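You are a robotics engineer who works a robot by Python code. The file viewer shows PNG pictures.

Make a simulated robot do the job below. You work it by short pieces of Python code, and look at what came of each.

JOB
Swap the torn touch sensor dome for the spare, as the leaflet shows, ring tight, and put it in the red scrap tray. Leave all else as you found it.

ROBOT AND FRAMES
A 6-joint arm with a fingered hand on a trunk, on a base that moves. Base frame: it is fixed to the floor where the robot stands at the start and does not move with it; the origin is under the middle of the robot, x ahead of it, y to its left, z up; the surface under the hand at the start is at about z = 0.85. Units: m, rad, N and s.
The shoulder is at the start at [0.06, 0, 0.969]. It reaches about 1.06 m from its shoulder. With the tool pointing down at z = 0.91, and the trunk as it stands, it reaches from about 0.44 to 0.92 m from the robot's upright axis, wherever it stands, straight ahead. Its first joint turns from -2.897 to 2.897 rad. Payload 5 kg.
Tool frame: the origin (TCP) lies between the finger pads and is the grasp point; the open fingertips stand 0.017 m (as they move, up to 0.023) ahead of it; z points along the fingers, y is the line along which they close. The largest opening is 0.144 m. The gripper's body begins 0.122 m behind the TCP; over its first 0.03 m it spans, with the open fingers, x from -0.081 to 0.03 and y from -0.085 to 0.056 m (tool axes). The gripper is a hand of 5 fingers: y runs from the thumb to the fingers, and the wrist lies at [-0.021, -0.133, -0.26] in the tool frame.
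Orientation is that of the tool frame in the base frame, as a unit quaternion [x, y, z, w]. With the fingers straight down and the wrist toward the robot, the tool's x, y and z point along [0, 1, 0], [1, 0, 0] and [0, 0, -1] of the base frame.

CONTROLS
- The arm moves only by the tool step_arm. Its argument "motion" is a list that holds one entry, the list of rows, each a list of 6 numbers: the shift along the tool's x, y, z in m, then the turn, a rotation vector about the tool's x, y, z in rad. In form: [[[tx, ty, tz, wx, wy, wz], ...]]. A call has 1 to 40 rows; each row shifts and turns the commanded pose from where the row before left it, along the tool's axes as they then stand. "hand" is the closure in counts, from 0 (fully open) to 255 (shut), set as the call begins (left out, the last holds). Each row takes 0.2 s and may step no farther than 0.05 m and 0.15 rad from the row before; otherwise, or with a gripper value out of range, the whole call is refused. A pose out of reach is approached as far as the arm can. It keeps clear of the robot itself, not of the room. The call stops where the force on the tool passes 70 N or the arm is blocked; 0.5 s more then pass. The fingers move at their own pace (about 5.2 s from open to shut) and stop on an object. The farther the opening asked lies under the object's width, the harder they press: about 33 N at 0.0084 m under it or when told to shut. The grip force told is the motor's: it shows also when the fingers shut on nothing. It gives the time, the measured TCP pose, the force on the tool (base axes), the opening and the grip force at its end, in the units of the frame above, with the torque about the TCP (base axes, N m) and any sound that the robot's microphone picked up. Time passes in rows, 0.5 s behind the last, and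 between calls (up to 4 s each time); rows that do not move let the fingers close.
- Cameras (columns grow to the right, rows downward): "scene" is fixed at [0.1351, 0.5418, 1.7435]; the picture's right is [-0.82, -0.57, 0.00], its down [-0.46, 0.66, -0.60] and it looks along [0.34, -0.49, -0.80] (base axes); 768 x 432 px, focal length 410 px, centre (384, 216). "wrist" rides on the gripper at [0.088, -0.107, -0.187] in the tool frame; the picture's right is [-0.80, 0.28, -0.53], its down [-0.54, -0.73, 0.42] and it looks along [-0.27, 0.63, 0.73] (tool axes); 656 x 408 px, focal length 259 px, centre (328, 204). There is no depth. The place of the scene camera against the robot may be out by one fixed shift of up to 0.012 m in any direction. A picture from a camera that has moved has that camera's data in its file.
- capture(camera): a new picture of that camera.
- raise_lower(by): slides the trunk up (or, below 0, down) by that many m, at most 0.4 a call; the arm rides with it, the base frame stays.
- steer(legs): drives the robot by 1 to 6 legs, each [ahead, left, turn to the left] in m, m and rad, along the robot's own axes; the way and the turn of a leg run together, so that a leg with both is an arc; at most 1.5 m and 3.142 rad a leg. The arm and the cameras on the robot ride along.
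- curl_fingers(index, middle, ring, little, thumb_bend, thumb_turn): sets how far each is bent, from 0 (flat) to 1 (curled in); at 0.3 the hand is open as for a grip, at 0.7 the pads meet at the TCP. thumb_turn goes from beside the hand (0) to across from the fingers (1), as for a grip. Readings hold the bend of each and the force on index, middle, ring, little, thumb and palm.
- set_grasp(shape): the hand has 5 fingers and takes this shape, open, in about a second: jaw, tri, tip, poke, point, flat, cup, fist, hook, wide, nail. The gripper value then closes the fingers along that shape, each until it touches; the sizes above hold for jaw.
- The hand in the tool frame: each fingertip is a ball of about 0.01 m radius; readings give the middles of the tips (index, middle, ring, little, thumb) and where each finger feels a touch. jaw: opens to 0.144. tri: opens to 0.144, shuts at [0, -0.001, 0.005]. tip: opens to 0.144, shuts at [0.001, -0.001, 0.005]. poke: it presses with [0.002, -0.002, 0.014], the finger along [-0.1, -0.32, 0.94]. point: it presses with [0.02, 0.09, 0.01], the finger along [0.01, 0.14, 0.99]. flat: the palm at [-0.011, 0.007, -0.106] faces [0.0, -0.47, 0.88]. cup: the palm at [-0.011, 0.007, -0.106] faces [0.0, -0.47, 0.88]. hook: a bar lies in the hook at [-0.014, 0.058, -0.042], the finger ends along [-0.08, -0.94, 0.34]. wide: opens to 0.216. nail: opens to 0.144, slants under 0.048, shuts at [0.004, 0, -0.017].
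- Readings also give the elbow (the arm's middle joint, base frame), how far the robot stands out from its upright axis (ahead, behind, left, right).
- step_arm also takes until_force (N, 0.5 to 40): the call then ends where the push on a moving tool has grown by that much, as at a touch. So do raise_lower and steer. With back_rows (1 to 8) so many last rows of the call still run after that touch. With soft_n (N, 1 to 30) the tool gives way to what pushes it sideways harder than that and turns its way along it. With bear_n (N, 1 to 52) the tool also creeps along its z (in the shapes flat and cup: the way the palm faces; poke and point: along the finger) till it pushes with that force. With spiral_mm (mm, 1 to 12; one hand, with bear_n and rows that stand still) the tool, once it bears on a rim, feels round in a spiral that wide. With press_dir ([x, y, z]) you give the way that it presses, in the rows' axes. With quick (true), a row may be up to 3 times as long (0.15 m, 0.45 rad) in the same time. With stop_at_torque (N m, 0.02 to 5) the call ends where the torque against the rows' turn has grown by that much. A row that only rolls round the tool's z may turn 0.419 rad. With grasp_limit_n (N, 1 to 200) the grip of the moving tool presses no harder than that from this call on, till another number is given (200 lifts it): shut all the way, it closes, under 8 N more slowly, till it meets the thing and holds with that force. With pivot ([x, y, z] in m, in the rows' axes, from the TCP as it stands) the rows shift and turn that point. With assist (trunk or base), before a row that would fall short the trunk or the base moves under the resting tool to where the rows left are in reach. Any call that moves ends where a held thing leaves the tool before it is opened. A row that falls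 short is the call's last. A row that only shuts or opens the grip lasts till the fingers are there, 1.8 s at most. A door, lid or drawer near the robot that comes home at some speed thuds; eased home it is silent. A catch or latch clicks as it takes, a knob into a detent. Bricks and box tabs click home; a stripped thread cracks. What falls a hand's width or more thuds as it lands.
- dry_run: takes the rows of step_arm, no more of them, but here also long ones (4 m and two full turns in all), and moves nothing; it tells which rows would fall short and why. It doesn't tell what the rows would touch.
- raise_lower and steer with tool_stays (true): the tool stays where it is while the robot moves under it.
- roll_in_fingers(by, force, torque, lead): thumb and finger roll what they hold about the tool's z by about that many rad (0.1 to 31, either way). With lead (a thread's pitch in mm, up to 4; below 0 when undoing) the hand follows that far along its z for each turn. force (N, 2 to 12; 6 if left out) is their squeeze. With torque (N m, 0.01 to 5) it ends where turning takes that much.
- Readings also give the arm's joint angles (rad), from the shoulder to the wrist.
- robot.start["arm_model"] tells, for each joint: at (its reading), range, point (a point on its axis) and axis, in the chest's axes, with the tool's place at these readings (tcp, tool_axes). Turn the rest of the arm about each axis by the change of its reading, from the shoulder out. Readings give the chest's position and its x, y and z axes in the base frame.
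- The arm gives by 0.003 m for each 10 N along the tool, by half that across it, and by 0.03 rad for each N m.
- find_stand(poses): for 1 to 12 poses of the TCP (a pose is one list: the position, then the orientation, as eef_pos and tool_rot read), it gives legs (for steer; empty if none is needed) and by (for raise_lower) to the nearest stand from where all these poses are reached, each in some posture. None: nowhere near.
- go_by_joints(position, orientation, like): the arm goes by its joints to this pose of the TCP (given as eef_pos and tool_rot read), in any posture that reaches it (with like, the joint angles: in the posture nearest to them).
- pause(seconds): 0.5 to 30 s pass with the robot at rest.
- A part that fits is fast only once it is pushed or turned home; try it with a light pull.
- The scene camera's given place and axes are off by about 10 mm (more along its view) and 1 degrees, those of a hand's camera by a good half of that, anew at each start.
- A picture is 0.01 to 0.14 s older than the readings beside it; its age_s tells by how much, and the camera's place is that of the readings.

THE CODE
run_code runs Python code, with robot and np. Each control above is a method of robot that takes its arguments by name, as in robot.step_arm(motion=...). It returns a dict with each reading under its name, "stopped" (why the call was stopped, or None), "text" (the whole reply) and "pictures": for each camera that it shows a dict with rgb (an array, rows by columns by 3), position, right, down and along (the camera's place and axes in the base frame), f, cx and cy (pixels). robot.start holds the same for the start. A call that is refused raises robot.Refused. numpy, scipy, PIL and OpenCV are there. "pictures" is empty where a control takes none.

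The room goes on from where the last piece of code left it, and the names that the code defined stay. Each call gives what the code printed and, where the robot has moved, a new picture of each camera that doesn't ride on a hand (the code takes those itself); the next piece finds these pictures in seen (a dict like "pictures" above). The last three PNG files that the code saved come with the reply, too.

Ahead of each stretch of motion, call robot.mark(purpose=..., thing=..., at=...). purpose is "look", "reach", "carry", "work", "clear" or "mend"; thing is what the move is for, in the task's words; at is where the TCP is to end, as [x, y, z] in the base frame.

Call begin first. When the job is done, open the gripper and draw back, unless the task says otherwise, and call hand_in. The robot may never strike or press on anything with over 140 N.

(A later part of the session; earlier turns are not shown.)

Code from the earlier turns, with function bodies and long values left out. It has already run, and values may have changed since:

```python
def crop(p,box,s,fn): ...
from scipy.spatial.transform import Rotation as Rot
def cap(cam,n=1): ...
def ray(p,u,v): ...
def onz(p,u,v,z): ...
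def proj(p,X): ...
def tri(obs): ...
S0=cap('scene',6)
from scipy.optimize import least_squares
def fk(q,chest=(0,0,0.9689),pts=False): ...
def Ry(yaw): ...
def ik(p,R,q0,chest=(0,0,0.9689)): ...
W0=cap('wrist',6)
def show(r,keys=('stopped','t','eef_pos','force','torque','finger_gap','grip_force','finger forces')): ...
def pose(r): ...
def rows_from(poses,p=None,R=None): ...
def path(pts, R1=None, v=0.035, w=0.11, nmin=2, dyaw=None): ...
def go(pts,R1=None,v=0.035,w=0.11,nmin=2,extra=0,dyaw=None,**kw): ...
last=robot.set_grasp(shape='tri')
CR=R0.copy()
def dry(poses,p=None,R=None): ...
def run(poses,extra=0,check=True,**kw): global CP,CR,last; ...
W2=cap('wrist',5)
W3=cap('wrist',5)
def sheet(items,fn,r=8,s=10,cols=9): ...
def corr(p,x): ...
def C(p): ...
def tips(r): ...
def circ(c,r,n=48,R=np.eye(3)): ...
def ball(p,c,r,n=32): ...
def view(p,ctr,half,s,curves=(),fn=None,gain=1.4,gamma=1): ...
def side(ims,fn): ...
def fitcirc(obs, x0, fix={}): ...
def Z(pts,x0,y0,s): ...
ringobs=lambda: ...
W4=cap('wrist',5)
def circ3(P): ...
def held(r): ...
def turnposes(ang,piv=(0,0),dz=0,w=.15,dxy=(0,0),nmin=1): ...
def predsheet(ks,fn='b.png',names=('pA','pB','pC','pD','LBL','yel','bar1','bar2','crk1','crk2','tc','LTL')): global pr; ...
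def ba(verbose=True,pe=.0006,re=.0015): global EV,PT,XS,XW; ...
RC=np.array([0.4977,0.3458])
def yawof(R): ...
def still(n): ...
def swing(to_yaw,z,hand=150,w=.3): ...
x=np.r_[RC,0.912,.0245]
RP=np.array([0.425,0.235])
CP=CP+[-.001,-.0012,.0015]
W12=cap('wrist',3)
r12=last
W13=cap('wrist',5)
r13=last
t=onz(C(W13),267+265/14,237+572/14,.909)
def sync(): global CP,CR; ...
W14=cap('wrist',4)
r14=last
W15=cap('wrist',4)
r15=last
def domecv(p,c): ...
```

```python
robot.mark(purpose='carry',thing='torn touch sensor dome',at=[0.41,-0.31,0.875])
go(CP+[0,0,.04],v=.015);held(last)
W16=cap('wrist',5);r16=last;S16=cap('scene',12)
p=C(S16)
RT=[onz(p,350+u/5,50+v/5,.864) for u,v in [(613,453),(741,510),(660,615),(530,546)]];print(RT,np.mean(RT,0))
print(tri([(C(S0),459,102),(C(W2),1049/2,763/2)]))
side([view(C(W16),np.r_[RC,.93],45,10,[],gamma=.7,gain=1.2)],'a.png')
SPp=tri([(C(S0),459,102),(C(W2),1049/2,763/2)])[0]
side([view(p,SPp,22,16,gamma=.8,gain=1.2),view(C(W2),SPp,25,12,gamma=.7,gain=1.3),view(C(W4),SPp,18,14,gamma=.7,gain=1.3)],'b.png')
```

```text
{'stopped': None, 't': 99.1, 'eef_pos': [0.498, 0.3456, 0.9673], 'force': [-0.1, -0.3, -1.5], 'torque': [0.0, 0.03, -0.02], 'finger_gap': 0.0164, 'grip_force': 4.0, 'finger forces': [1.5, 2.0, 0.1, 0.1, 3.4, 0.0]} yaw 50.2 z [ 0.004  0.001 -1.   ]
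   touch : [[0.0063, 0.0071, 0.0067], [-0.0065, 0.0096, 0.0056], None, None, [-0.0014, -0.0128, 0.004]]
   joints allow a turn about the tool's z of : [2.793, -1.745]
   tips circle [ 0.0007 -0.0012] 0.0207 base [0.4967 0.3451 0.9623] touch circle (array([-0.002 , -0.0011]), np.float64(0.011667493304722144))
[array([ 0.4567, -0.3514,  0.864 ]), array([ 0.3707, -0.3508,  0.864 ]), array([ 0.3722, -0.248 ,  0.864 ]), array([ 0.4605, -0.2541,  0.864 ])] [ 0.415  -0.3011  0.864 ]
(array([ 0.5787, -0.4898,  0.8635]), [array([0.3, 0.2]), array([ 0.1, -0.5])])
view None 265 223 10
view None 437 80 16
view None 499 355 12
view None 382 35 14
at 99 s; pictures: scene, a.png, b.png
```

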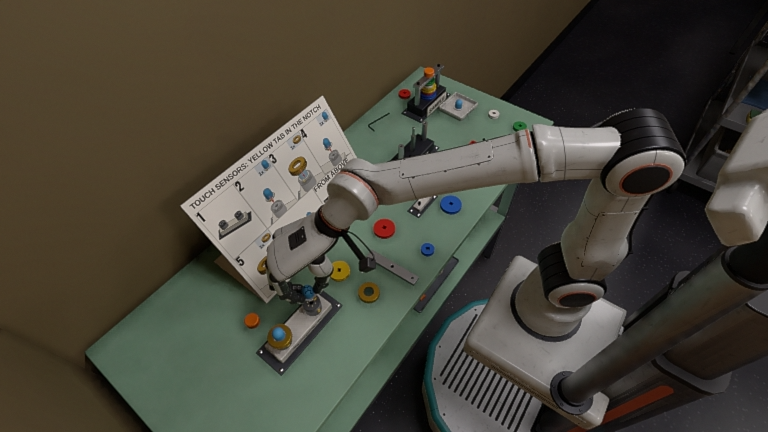

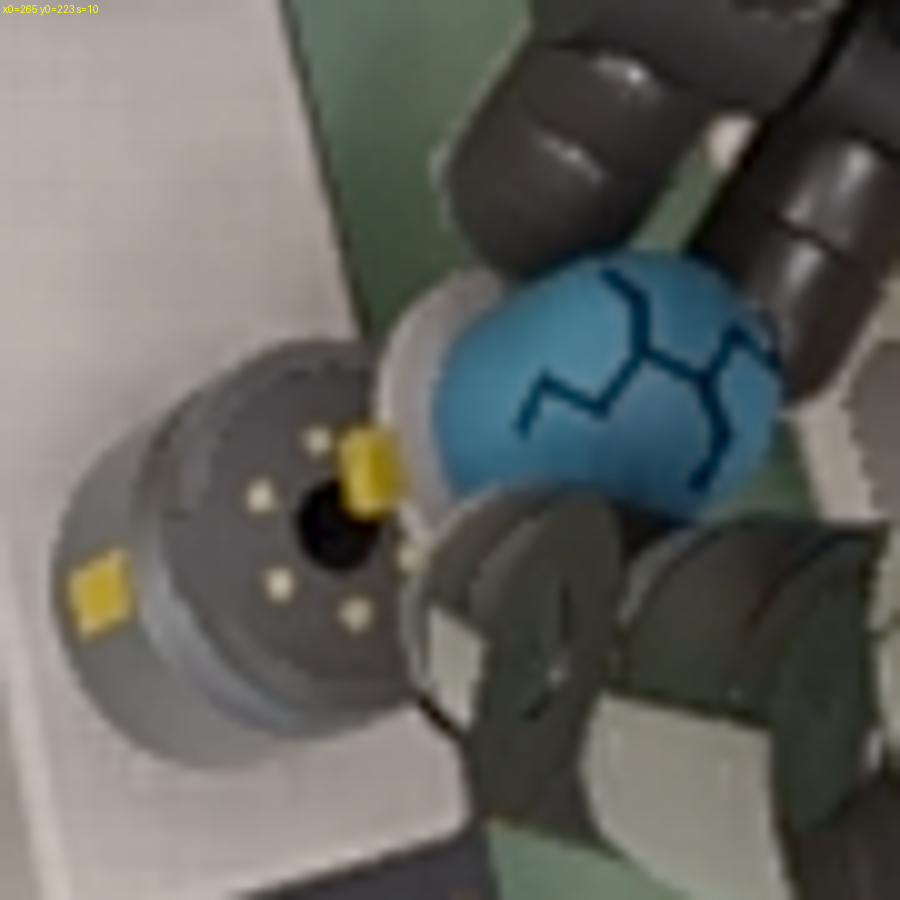

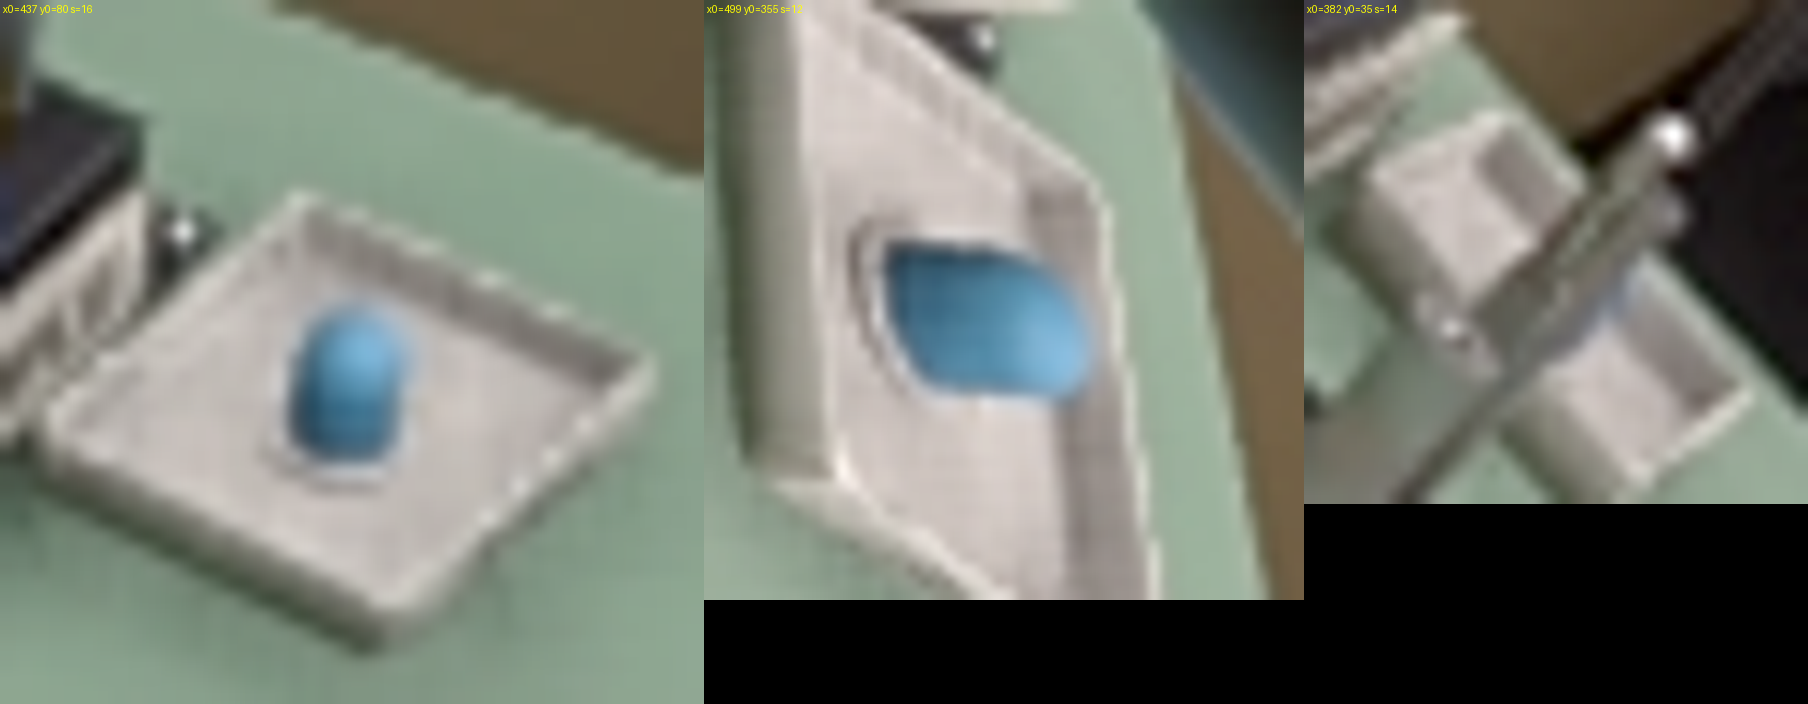

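```python
for r in (r12,r13,r14,r15): print(r['finger_gap'],np.array(r['fingertips'])[[0,1,4]].tolist(),r['bend'])
print('post1',tri([(C(S0),350+256/5,50+481/5),(C(W0),572/2,349/2),(C(W3),1038/2,683/2)]))
print('post2',tri([(C(S0),350+319/5,50+391/5),(C(W0),645/2,382/2)]))
print('post3',tri([(C(S0),350+376/5,50+364/5),(C(W0),689/2,434/2)]))
RTc=np.array([0.415,-0.301])
sync()
P=path([[0.51,0.25,1.04],[0.53,-0.1,1.06],[0.45,-0.30,1.04],np.r_[RTc,0.93]],Ry(np.radians(-55)),v=.04,w=.13)
print(len(P));print([(p.round(3).tolist(),round(yawof(R))) for p,R in P]);print(dry(P))
```

```text
0.0532 [[0.0118, 0.0372, 0.0061], [-0.0127, 0.037, 0.0063], [-0.0005, -0.0392, 0.0043]] [0.55, 0.55, 1.0, 1.0, 0.56, 1.0]
0.0544 [[0.0118, 0.0372, 0.0061], [-0.0116, 0.0374, 0.0058], [0.0003, -0.0376, 0.0037]] [0.55, 0.55, 0.95, 0.96, 0.55, 1.0]
0.033 [[0.0119, 0.0211, 0.004], [-0.013, 0.0211, 0.0027], [0.0011, -0.018, 0.0008]] [0.65, 0.65, 0.97, 0.98, 0.62, 1.0]
0.0164 [[0.0134, 0.015, 0.0055], [-0.0121, 0.015, 0.0058], [0.0003, -0.0219, 0.0045]] [0.67, 0.67, 1.0, 1.0, 0.64, 1.0]
post1 (array([ 0.5769, -0.1317,  0.9544]), [array([-0.3, -0.5]), array([-0.2, -0.2]), array([-0.5,  0.8])])
post2 (array([ 0.5731, -0.1899,  0.975 ]), [array([0.1, 0.2]), array([ 0.3, -0.2])])
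post3 (array([ 0.5703, -0.2475,  0.9549]), [array([-0. , -0.1]), array([-0.1,  0.1])])
20
[([0.499, 0.335, 0.975], 48), ([0.502, 0.311, 0.986], 44), ([0.504, 0.274, 1.0], 39), ([0.506, 0.235, 1.01], 33), ([0.507, 0.196, 1.018], 27), ([0.507, 0.157, 1.024], 21), ([0.507, 0.118, 1.029], 15), ([0.506, 0.078, 1.032], 9), ([0.503, 0.039, 1.035], 3), ([0.5, -0.001, 1.036], -2), ([0.497, -0.041, 1.036], -8), ([0.492, -0.08, 1.035], -14), ([0.485, -0.119, 1.032], -20), ([0.478, -0.158, 1.027], -26), ([0.469, -0.196, 1.019], -32), ([0.458, -0.232, 1.008], -37), ([0.445, -0.266, 0.991], -43), ([0.429, -0.291, 0.965], -49), ([0.419, -0.3, 0.942], -53), ([0.415, -0.301, 0.93], -55)]
every row is in reach
fingertips at the last pose, as now bent (base frame): [[0.429, -0.306, 0.922], [0.409, -0.32, 0.921], [0.376, -0.315, 1.016], [0.362, -0.324, 1.024], [0.398, -0.283, 0.923]]
at 99 s; pictures: scene
```

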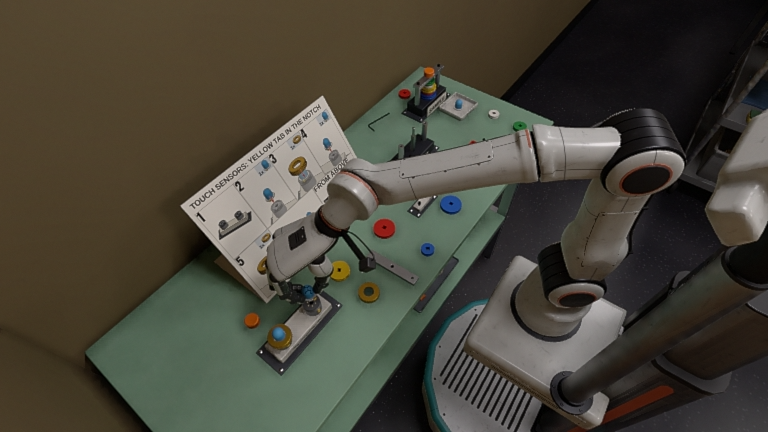

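```python
robot.mark(purpose='carry',thing='torn touch sensor dome',at=[*RTc,0.875])
run(P);held(last)
W17=cap('wrist',5);r17=last
crop(W17,(0,0,656,408),2,'a.png')
side([view(C(W17),np.r_[RTc,.864],65,6,[np.array(RT),circ(np.r_[RTc,.853],.016)],gamma=.7,gain=1.2),view(C(W17),SPp,35,12,gamma=.7,gain=1.2)],'b.png')
```

```text
{'stopped': None, 't': 103.6, 'eef_pos': [0.4093, -0.3017, 0.9274], 'force': [-0.5, -0.5, 1.3], 'torque': [0.03, 0.01, 0.0], 'finger_gap': 0.0166, 'grip_force': 6.3, 'finger forces': [2.3, 3.7, 0.0, 0.0, 5.2, 0.0]} yaw -55.3 z [ 0.003  0.009 -1.   ]
   touch : [[0.0063, 0.0092, 0.0053], [-0.0068, 0.0087, 0.0052], None, None, [-0.0011, -0.0117, 0.0043]]
   joints allow a turn about the tool's z of : [3.665, 0.0]
   tips circle [-0.0001 -0.0014] 0.0205 base [ 0.4085 -0.3006  0.9224] touch circle (array([ 0.0001, -0.0004]), np.float64(0.011397127965043812))
view None 229 207 6
view None 300 92 12
at 104 s; pictures: scene, a.png, b.png
```

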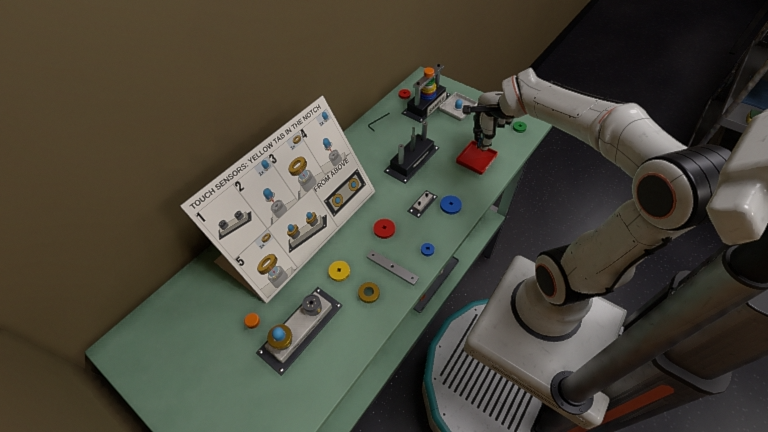

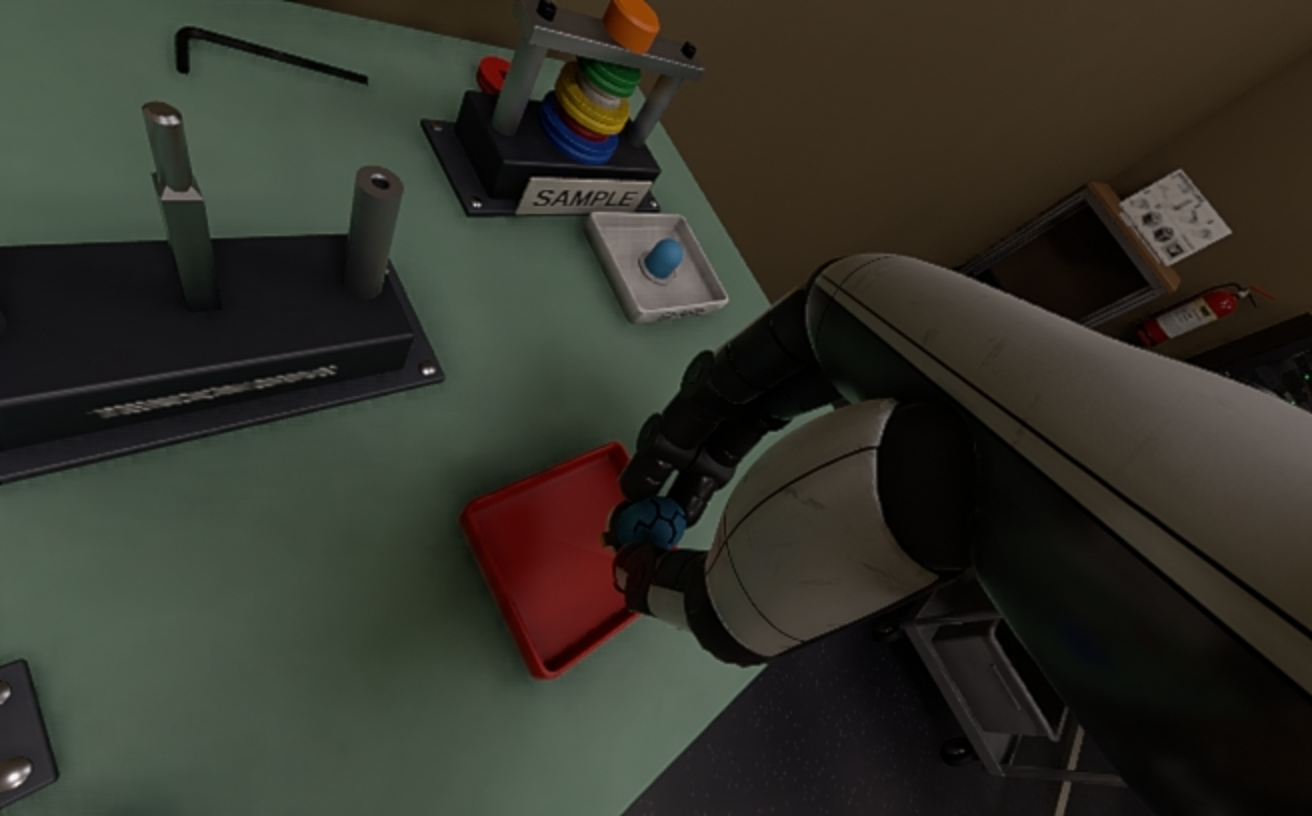

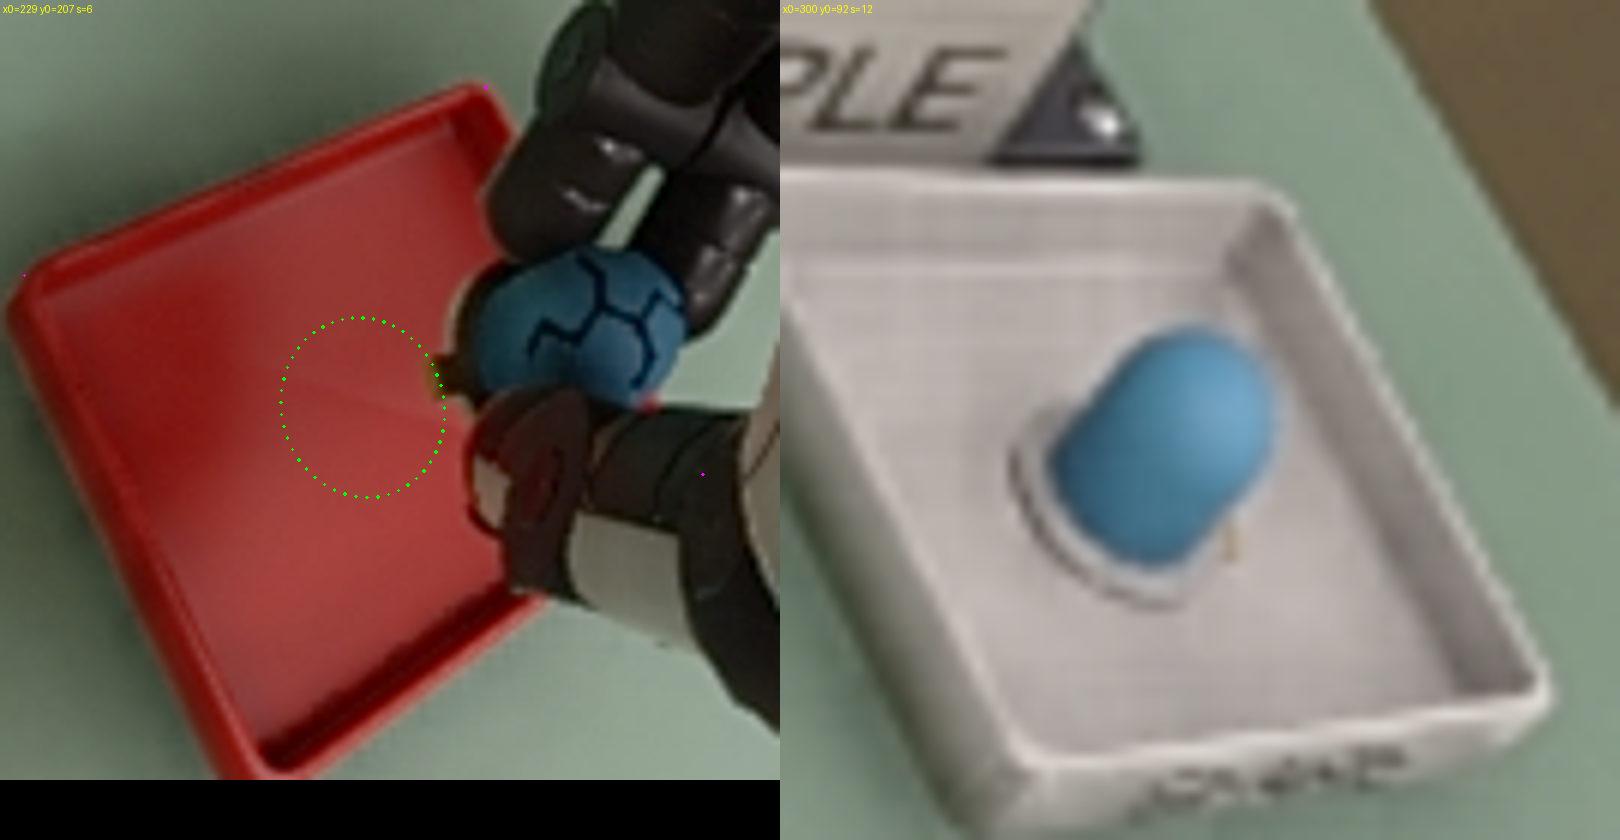

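```python
sync()
go([0.415,-0.299,0.881],Ry(np.radians(-55)),v=.02)
go([0.415,-0.299,0.870],v=.002,until_force=2.5);held(last)
W18=cap('wrist',5);r18=last
p=C(W17)
X,e=tri([(p,300+(1192-780)/12,92+410/12),(C(S16),437+355/16,80+355/16),(C(W2),499+(1015-704)/12,355+325/12)]);print(X,e)
SP=X[:2].copy();t=onz(p,300+(1232-780)/12,92+540/12,X[2]-.016);print(t,np.degrees(np.arctan2(*(t[:2]-SP)[::-1])),np.linalg.norm(t[:2]-SP))
for n,a,b in [('knob',(395,100),(635,12)),('scr1',(340,166),(547,8)),('scr2',(443,76),(689,49))]: print(n,tri([(C(S0),350+a[0]/5,50+a[1]/5),(p,b[0]/2,b[1]/2)]))
print([onz(p,u/2,v/2,.864) for u,v in [(587,211),(683,213),(730,302),(638,316)]])
side([view(C(W18),np.r_[RTc,.864],65,6,[],gamma=.7,gain=1.2),view(C(W18),X,30,12,domecv(C(W18),X-[0,0,.016]),gamma=.7,gain=1.2)],'b.png')
```

```text
{'stopped': None, 't': 104.7, 'eef_pos': [0.4163, -0.3002, 0.881], 'force': [-0.4, -0.8, 0.8], 'torque': [0.03, 0.0, -0.03], 'finger_gap': 0.0166, 'grip_force': 6.2, 'finger forces': [2.3, 3.7, 0.0, 0.1, 5.1, 0.0]} yaw -55.2 z [-0.001 -0.003 -1.   ]
   touch : [[0.0071, 0.0095, 0.0048], [-0.0068, 0.009, 0.0045], None, None, [-0.0011, -0.0118, 0.0032]]
   joints allow a turn about the tool's z of : [3.491, 0.0]
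{'stopped': "stopped in row 7: the force on the tool changed by as much as was asked; the commanded pose now lies on the row's line, as far along as the tool got", 't': 106.6, 'eef_pos': [0.4162, -0.2995, 0.8727], 'force': [-0.1, -0.4, 2.6], 'torque': [-0.03, 0.0, -0.03], 'finger_gap': 0.0161, 'grip_force': 6.2, 'finger forces': [1.7, 4.4, 0.0, 0.0, 5.3, 0.1]} yaw -55.2 z [ 0.001 -0.004 -1.   ]
   touch : [[0.0066, 0.0081, 0.0057], [-0.0078, 0.0089, 0.0069], None, None, [-0.0005, -0.0128, 0.0038]]
   joints allow a turn about the tool's z of : [3.491, 0.0]
   stopped in row 7 : the force on the tool changed by as much as was asked; the commanded pose now lies on the row's line, as far along as the tool got
   tips circle [ 0.0007 -0.0011] 0.0208 base [ 0.4161 -0.2982  0.8677] touch circle (array([-0.0011, -0.0009]), np.float64(0.011884355720047372))
[ 0.5759 -0.4816  0.8688] [array([0.7, 0.7]), array([-0.1,  0.4]), array([ 0.4, -0.7])]
[ 0.5664 -0.4939  0.8528] -127.4995937980316 0.015485177254065731
knob (array([ 0.6763, -0.4389,  0.9771]), [array([-0.2,  0.2]), array([ 0.8, -0.1])])
scr1 (array([ 0.6772, -0.3785,  0.9657]), [array([ 0. , -0.1]), array([-0.2,  0.1])])
scr2 (array([ 0.6718, -0.4942,  0.9659]), [array([ 0., -0.]), array([-0.1, -0. ])])
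[array([ 0.6252, -0.4303,  0.864 ]), array([ 0.6169, -0.533 ,  0.864 ]), array([ 0.5252, -0.5219,  0.864 ]), array([ 0.5334, -0.4198,  0.864 ])]
view None 260 197 6
view None 328 76 12
at 107 s; pictures: scene, b.png
```

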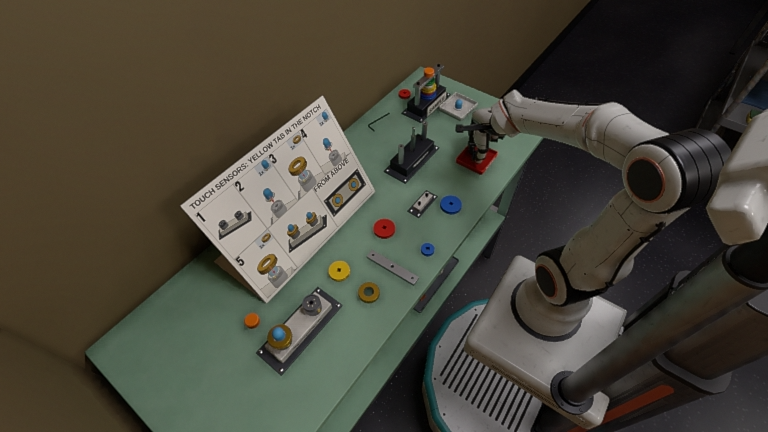

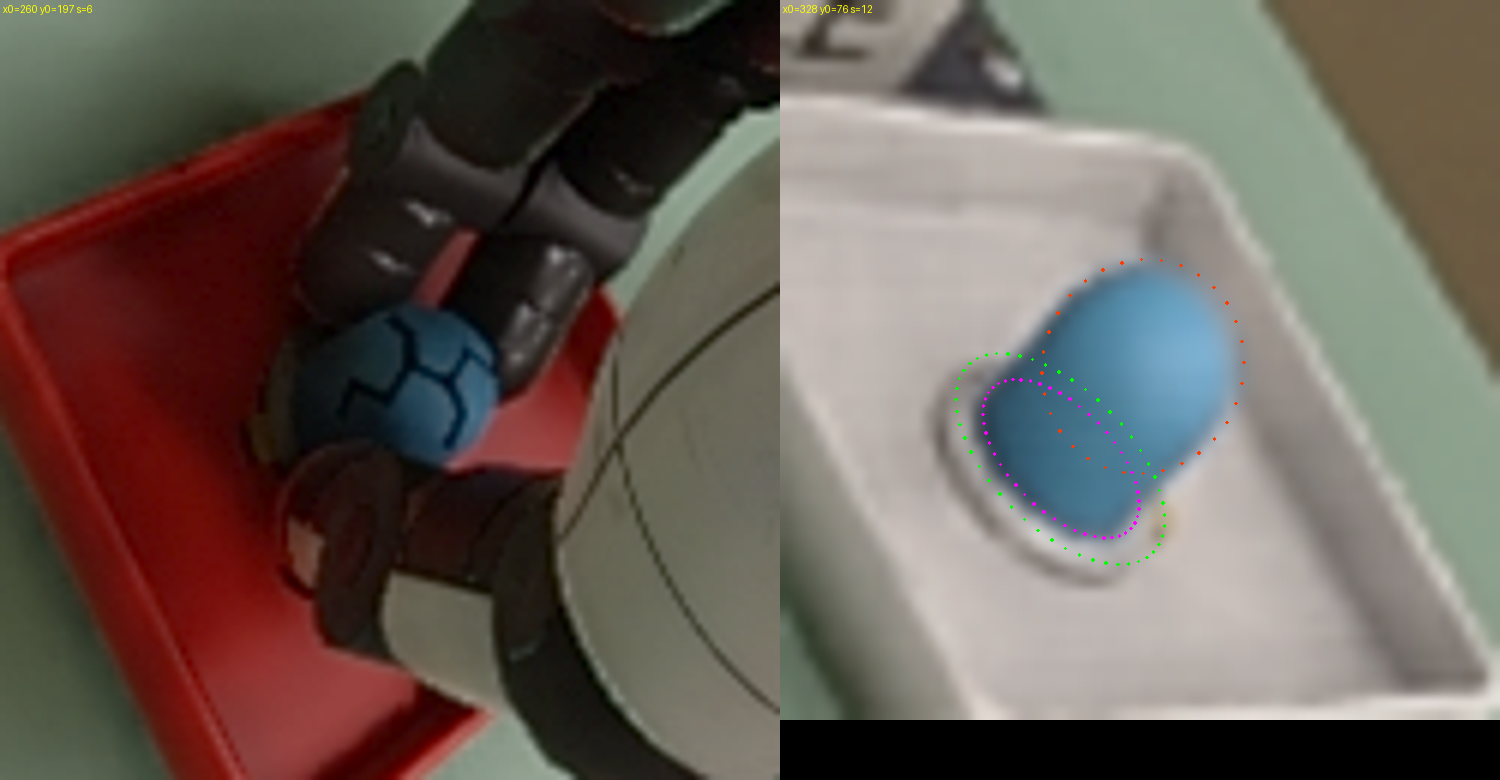

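```python
robot.mark(purpose='clear',thing='torn touch sensor dome',at=[0.42,-0.31,0.94])
run([(CP+[0,0,.0007],CR)]*3,hand=168);print(last['fingertips'])
robot.mark(purpose='reach',thing='spare dome',at=[*SP,0.873])
go([[CP[0],CP[1],0.97],[0.44,-0.34,0.99],[0.535,-0.47,0.965]],Ry(np.radians(-25)),v=.03)
W19=cap('wrist',8);r19=last;S19=cap('scene',5)
crop(W19,(0,0,656,408),2,'a.png')
view(C(W19),X,25,18,domecv(C(W19),X-[0,0,.016]),'b.png',gamma=.7,gain=1.2)
```

```text
{'stopped': None, 't': 108.4, 'eef_pos': [0.4149, -0.2999, 0.8747], 'force': [-0.4, 0.4, -0.5], 'torque': [-0.02, 0.0, 0.0], 'finger_gap': 0.0492, 'grip_force': 0.0, 'finger forces': [0.0, 0.2, 0.0, 0.0, 0.1, 0.0]} yaw -55.2 z [ 0.001 -0.004 -1.   ]
   mean force : [-0.14, 0.32, -0.04]
   joints allow a turn about the tool's z of : [3.491, 0.0]
[[0.013, 0.0351, 0.0057], [-0.0115, 0.0344, 0.0051], [-0.035, -0.0101, -0.0782], [-0.0522, -0.0114, -0.0882], [-0.0008, -0.036, 0.0032]]
{'stopped': None, 't': 112.0, 'eef_pos': [0.5346, -0.467, 0.9658], 'force': [0.0, -0.1, 0.0], 'torque': [-0.01, -0.01, -0.01], 'finger_gap': 0.0495, 'grip_force': 0.1, 'finger forces': [0.0, 0.1, 0.0, 0.0, 0.0, 0.0]} yaw -25.0 z [-0.005 -0.003 -1.   ]
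   joints allow a turn about the tool's z of : [2.269, -1.396]
view b.png 269 224 18
at 112 s; pictures: scene, a.png, b.png
```

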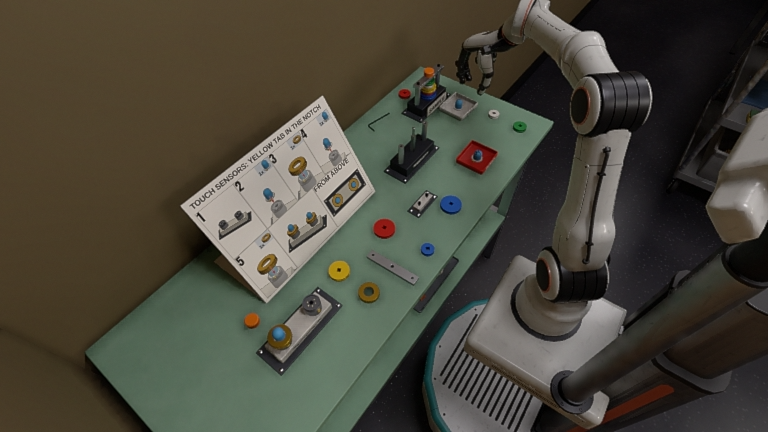

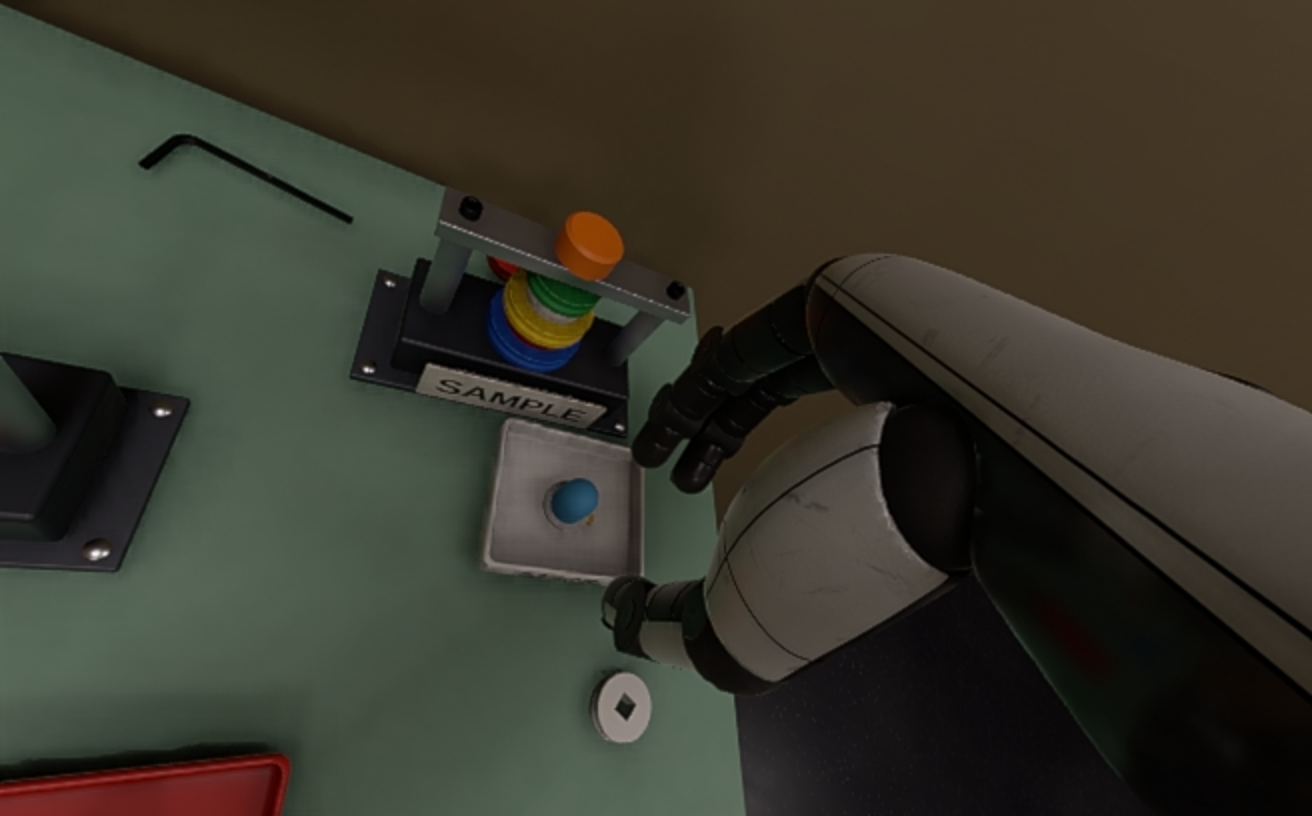

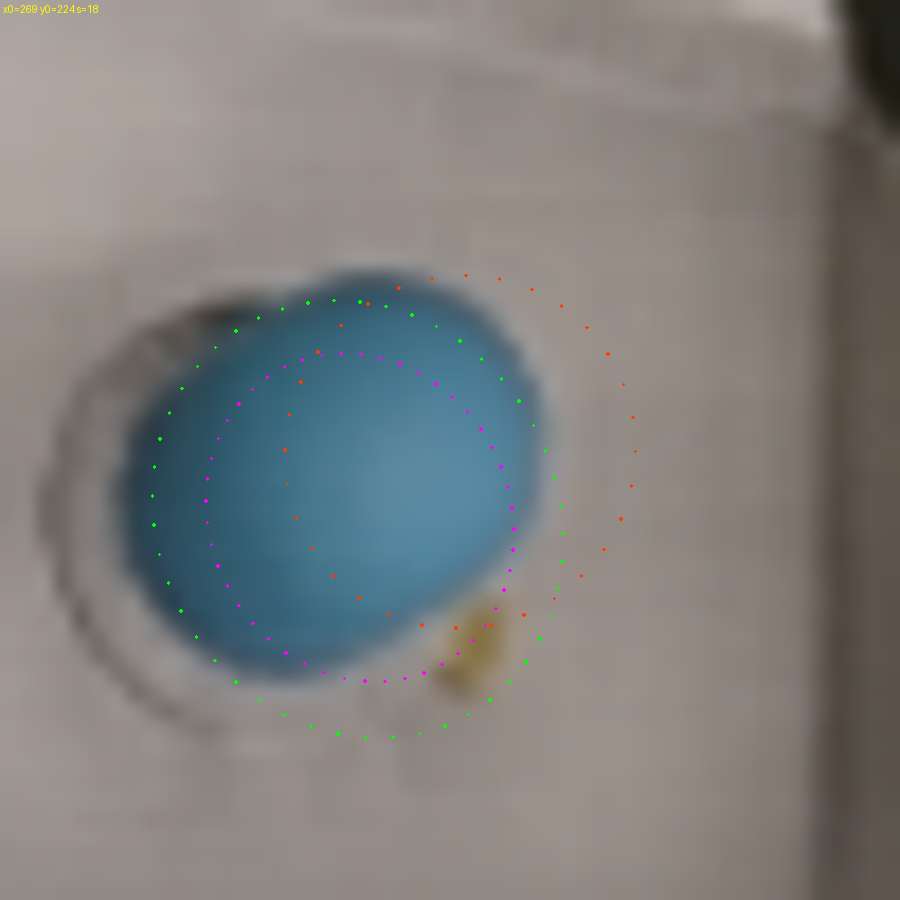

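```python
from scipy.spatial import ConvexHull
from scipy.ndimage import map_coordinates
def hull(p,c,r=.0119,h=.016,ax=(0,0)):
    R=Rot.from_rotvec([ax[0],ax[1],0]).as_matrix()
    P=proj(p,np.r_[circ(c,r,90,R),ball(p,np.array(c)+R@[0,0,h],r,90)]);H=ConvexHull(P);return P,H
def edgepts(p,c):
    P,H=hull(p,c);ctr=P.mean(0);a=p['rgb'].astype(float)
    B=(a[...,2]-a[...,0]);out=[]
    for th in np.linspace(0,2*np.pi,72,endpoint=False):
        d=np.array([np.cos(th),np.sin(th)]);den=H.equations[:,:2]@d;t0=np.min((-(H.equations[:,:2]@ctr+H.equations[:,2])/den)[den>1e-6])
        ts=np.arange(t0-3.5,t0+3.5,.1);q=ctr+ts[:,None]*d
        b=map_coordinates(B,[q[:,1]-.5,q[:,0]-.5],order=3);g=-np.gradient(b);i=g.argmax()
        w=np.clip(g[max(0,i-10):i+11],0,None)**2
        if g[i]>.5: out.append(ctr+d*(w@ts[max(0,i-10):i+11])/w.sum())
    return np.array(out)
def fitdome(ps,c0,free=(0,1),sel=None,r=.0119,h=.016,ax=(0,0)):
    x=np.r_[c0,r,h,ax];free=list(free)
    for it in range(3):
        E=[edgepts(p,x[:3]) for p in ps]
        if sel: E=[e[sel(e)] for e in E]
        def f(y):
            z=x.copy();z[free]=y;o=[]
            for p,e in zip(ps,E):
                H=hull(p,z[:3],z[3],z[4],z[5:])[1];o+=list((e@H.equations[:,:2].T+H.equations[:,2]).max(1))
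            return o
        s=least_squares(f,x[free],x_scale=.001,loss='cauchy',f_scale=.3,diff_step=None);x[free]=s.x
    print('dome',x,'med',np.median(np.abs(s.fun)).round(2));return x
def yellow(p,uv,rad=6):
    a=p['rgb'].astype(float);Y=(a[...,0]+a[...,1])/2-a[...,2];v,u=np.mgrid[:Y.shape[0],:Y.shape[1]]+.5
    m=(u-uv[0])**2+(v-uv[1])**2<rad**2;Ym=Y[m];w=np.clip(Ym-0.35*Ym.max(),0,.35*Ym.max());return np.array([u[m]@w,v[m]@w])/w.sum()
def tabaz(p,c,uv,rad=6,dz=-.0007):
    q=yellow(p,uv,rad);t=onz(p,*q,c[2]+dz);d=t[:2]-c[:2];a=np.degrees(np.arctan2(d[1],d[0]));print('tab',q,'az',a.round(1),'r',np.linalg.norm(d).round(4));return a
d13=fitdome([C(W13)],np.r_[RC,.909],(0,1,3,4));tabaz(C(W13),d13[:3],(286,278),5.5)
d19=fitdome([C(W19)],[.5775,-.474,.855],(0,1,3,4));tabaz(C(W19),d19[:3],(295,260))
fitdome([C(W19),C(W18),C(W17)],d19[:3],(0,1,2))
d17=fitdome([C(W17)],d19[:3]);tabaz(C(W17),d17[:3],(337.7,137),4)
def tabcv(c,az,w=.004,r0=.0158,r1=.0195):
    R=Rot.from_euler('z',az,degrees=True).as_matrix();return np.array([c+R@[a,b,0] for a in np.linspace(r0,r1,3) for b in np.linspace(-w,w,5) if a in(r0,r1) or abs(b)==w])
A=tabaz(C(W19),d19[:3],(295,260))
side([view(C(W19),d19[:3],22,16,domecv(C(W19),d19[:3])+[tabcv(d19[:3],A)],gamma=.7,gain=1.2),view(C(W13),d13[:3],24,15,domecv(C(W13),d13[:3])+[tabcv(d13[:3],177.4)],gamma=.7,gain=1.2)],'a.png')
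p0=np.r_[RC,0.927]
for z in (.927,.95):
  for yw in (-80,-90,-100,-110,-120):
    print(z,yw,robot.find_stand(poses=[[*RC,z,*Rot.from_matrix(Ry(np.radians(yw))).as_quat()]])['text'])
```

```text
dome [0.498  0.3459 0.909  0.0117 0.0159 0.     0.    ] med 0.1
tab [285.9874 277.8029] az 177.3 r 0.0182
dome [ 0.5748 -0.4742  0.855   0.0117  0.0145  0.      0.    ] med 0.1
tab [295.5222 260.0467] az -118.5 r 0.0176
dome [ 0.5733 -0.4733  0.8571  0.0119  0.016   0.      0.    ] med 0.57
dome [ 0.575  -0.4772  0.855   0.0119  0.016   0.      0.    ] med 0.43
tab [338.4356 137.8626] az -126.0 r 0.019
tab [295.5222 260.0467] az -118.5 r 0.0176
view None 262 230 16
view None 278 250 15
0.927 -80 legs: [[0.0, 0.075, 0.0]]
by: 0.0
0.927 -90 legs: [[0.075, 0.075, 0.0]]
by: 0.0
0.927 -100 legs: [[0.075, 0.075, 0.0]]
by: 0.0
0.927 -110 legs: [[0.075, 0.075, 0.0]]
by: 0.0
0.927 -120 legs: [[0.075, 0.075, 0.0]]
by: 0.0
0.95 -80 legs: [[0.0, 0.075, 0.0]]
by: 0.0
0.95 -90 legs: [[0.075, 0.075, 0.0]]
by: 0.0
0.95 -100 legs: [[0.075, 0.075, 0.0]]
by: 0.0
0.95 -110 legs: [[0.075, 0.075, 0.0]]
by: 0.0
0.95 -120 legs: [[0.075, 0.075, 0.0]]
by: 0.1
at 112 s; pictures: scene, a.png
```

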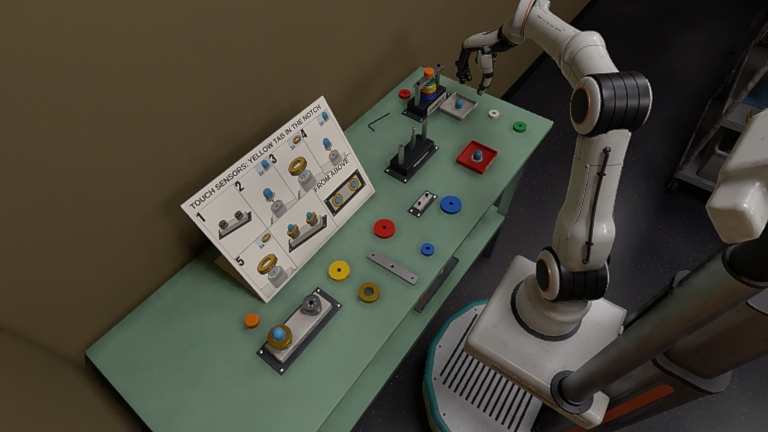

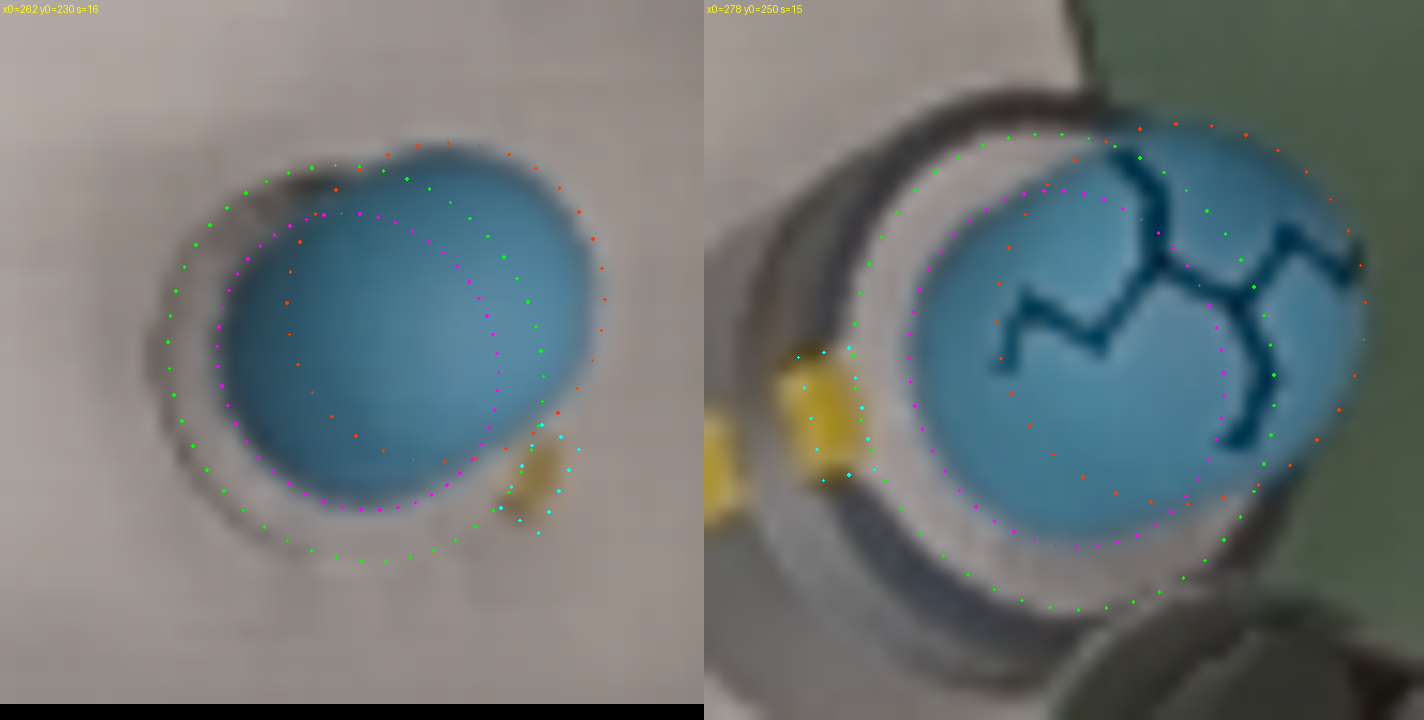

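```python
def intool(p,r):
    t,R=pose(r);q=dict(p);q['position']=R.T@(p['position']-t)
    for k in('right','down','along'):q[k]=R.T@p[k]
    return q
q=intool(C(W19),r19)
for u,v in [(655,400),(697,345),(712,328),(810,280),(830,260)]:
    o,d=ray(q,u/2,v/2);print(o+d*(0.02-o[0])/d[0])
SP=d19[:2].copy();sync();G=-20
go([np.r_[SP,0.955],np.r_[SP,0.908]],Ry(np.radians(G)),v=.02)
W20=cap('wrist',8);r20=last
d20=fitdome([C(W20)],d19[:3],(0,1,3,4),sel=lambda e:e[:,1]<284)
A2=tabaz(C(W20),d20[:3],proj(C(W20),tabcv(d20[:3],A).mean(0)))
view(C(W20),d20[:3],30,14,domecv(C(W20),d20[:3])+[tabcv(d20[:3],A)],'a.png',gamma=.7,gain=1.2)
```

```text
[0.02   0.063  0.0068]
[ 0.02    0.0839 -0.0212]
[ 0.02    0.0882 -0.0318]
[ 0.02    0.0583 -0.099 ]
[ 0.02    0.061  -0.1078]
{'stopped': None, 't': 113.6, 'eef_pos': [0.5771, -0.4753, 0.9076], 'force': [-0.4, -0.2, 0.7], 'torque': [0.02, -0.03, -0.01], 'finger_gap': 0.0495, 'grip_force': 0.0, 'finger forces': [0.0, 0.0, 0.0, 0.1, 0.1, 0.0]} yaw -20.1 z [ 0.  0. -1.]
   joints allow a turn about the tool's z of : [2.269, -1.222]
dome [ 0.5733 -0.4754  0.855   0.0119  0.0141  0.      0.    ] med 0.12
tab [314.8431 285.0112] az -117.4 r 0.0176
view a.png 271 245 14
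at 114 s; pictures: scene, a.png
```

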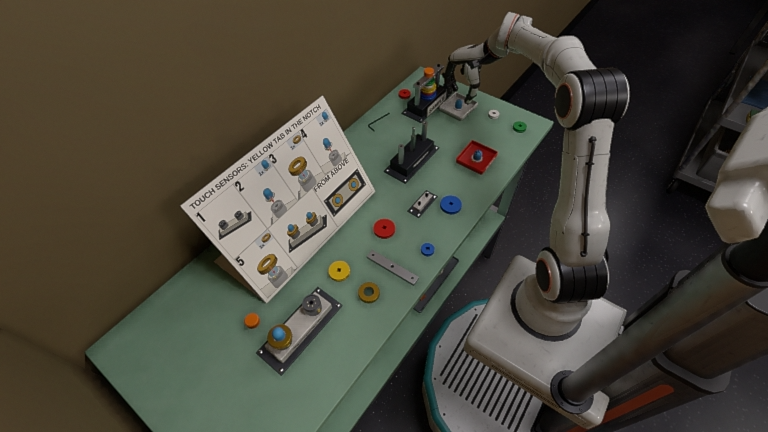

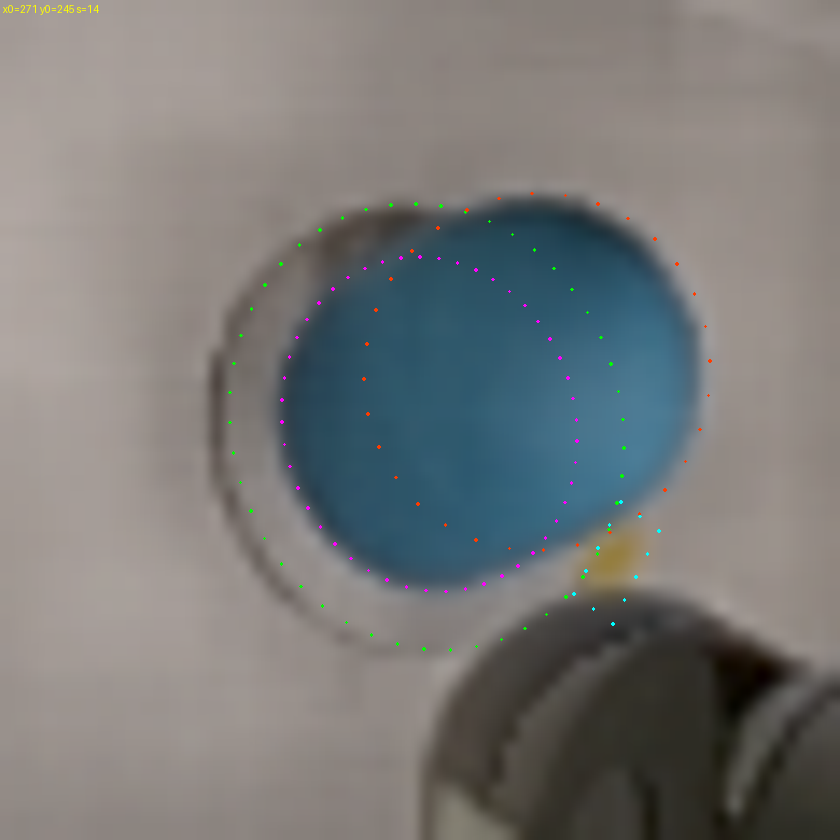

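```python
SP=np.array([0.5738,-0.4750]);sync()
go(np.r_[SP,0.872]-Ry(np.radians(G))@[.0004,-.0011,0],Ry(np.radians(G)),v=.006,until_force=4)
W21=cap('wrist',8);r21=last
d21=fitdome([C(W21)],d20[:3],(0,1,3,4),sel=lambda e:e[:,1]<284)
print('in tool',pose(last)[1].T@(d21[:3]-pose(last)[0]))
A3=tabaz(C(W21),d21[:3],proj(C(W21),tabcv(d21[:3],A).mean(0)))
view(C(W21),d21[:3],36,12,domecv(C(W21),d21[:3])+[tabcv(d21[:3],A)],'a.png',gamma=.7,gain=1.2)
```

```text
{'stopped': "stopped in row 8: the force on the tool changed by as much as was asked; the commanded pose now lies on the row's line, as far along as the tool got", 't': 115.8, 'eef_pos': [0.5742, -0.4768, 0.8798], 'force': [0.2, -0.3, 1.4], 'torque': [0.0, 0.03, 0.01], 'finger_gap': 0.0477, 'grip_force': 0.0, 'finger forces': [1.0, 0.0, 0.0, 0.0, 1.3, 0.1]} yaw -20.1 z [ 0.  0. -1.]
   touch : [[0.0163, 0.041, 0.0128], None, None, None, [-0.0023, -0.0422, 0.0121]]
   joints allow a turn about the tool's z of : [0.349, -1.222]
   stopped in row 8 : the force on the tool changed by as much as was asked; the commanded pose now lies on the row's line, as far along as the tool got
dome [ 0.5738 -0.4753  0.855   0.012   0.0144  0.      0.    ] med 0.13
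in tool [ 0.0013 -0.0009  0.0248]
tab [328.4373 276.8359] az -117.8 r 0.0179
view a.png 278 229 12
at 116 s; pictures: scene, a.png
```

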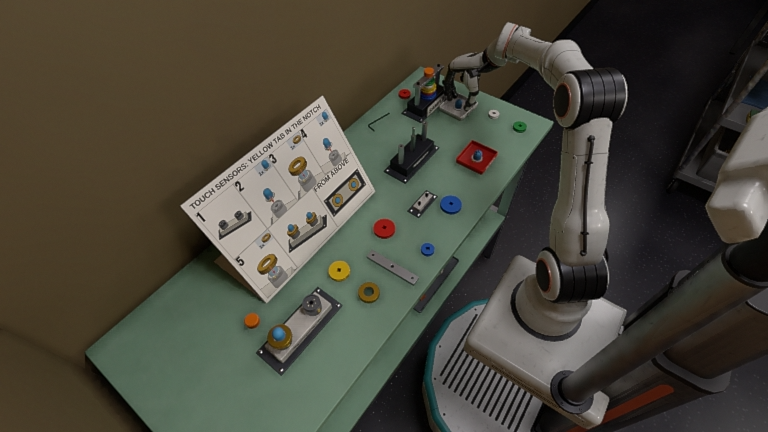

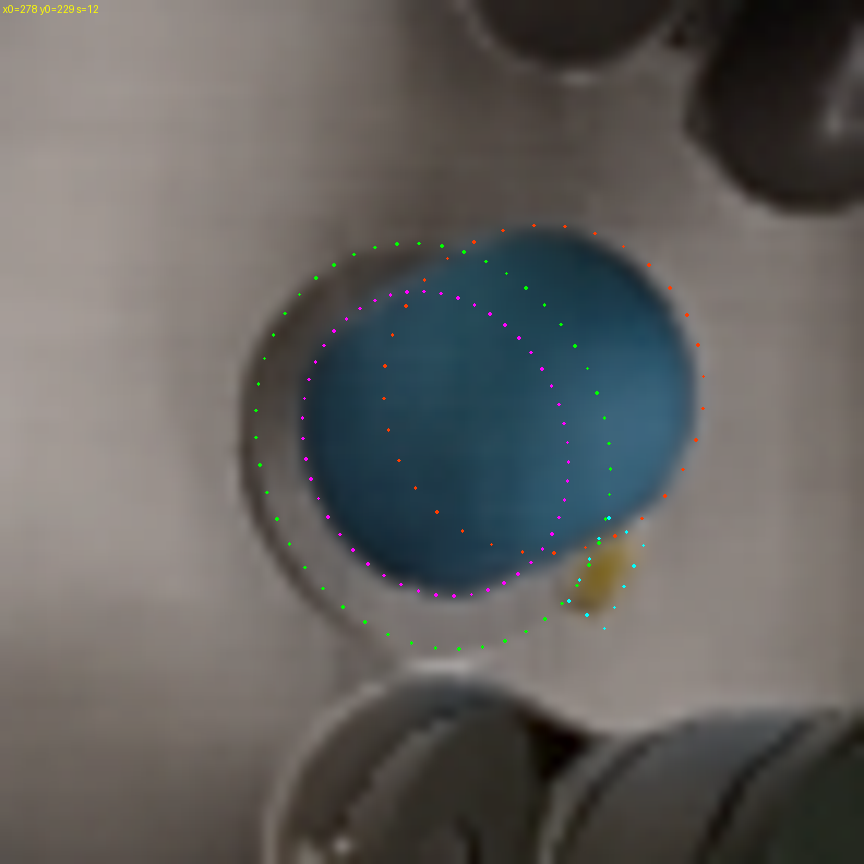

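```python
tg=np.r_[d21[:2],0.8722]-Ry(np.radians(G))@[.0004,-.0011,0]
run([(CP+[0,0,.001],CR),(CP+[0,0,.001],CR)]+path([tg],Ry(np.radians(G)),v=.002),hand=190,until_force=4);print(last['fingertips'])
W22=cap('wrist',8);r22=last
d22=fitdome([C(W22)],d20[:3],(0,1,3,4),sel=lambda e:e[:,1]<272)
print('in tool',pose(last)[1].T@(d22[:3]-pose(last)[0]))
view(C(W22),d22[:3],36,12,domecv(C(W22),d22[:3])+[tabcv(d22[:3],A)],'a.png',gamma=.7,gain=1.2)
```

```text
{'stopped': None, 't': 117.8, 'eef_pos': [0.5737, -0.4752, 0.8717], 'force': [0.3, 0.5, -0.3], 'torque': [-0.03, 0.01, 0.01], 'finger_gap': 0.0369, 'grip_force': 0.0, 'finger forces': [0.0, 0.5, 0.0, 0.0, 0.0, 0.1]} yaw -19.5 z [ 0.  0. -1.]
   touch : [None, [-0.011, 0.0481, 0.005], None, None, None]
   joints allow a turn about the tool's z of : [0.349, -1.222]
[[0.0118, 0.0277, 0.006], [-0.0116, 0.0276, 0.0066], [-0.035, -0.0101, -0.0782], [-0.0522, -0.0114, -0.0882], [0.0003, -0.0282, 0.0042]]
dome [ 0.5747 -0.4756  0.855   0.012   0.0148  0.      0.    ] med 0.17
in tool [-0.0001  0.0011  0.0167]
view a.png 283 227 12
at 118 s; pictures: scene, a.png
```

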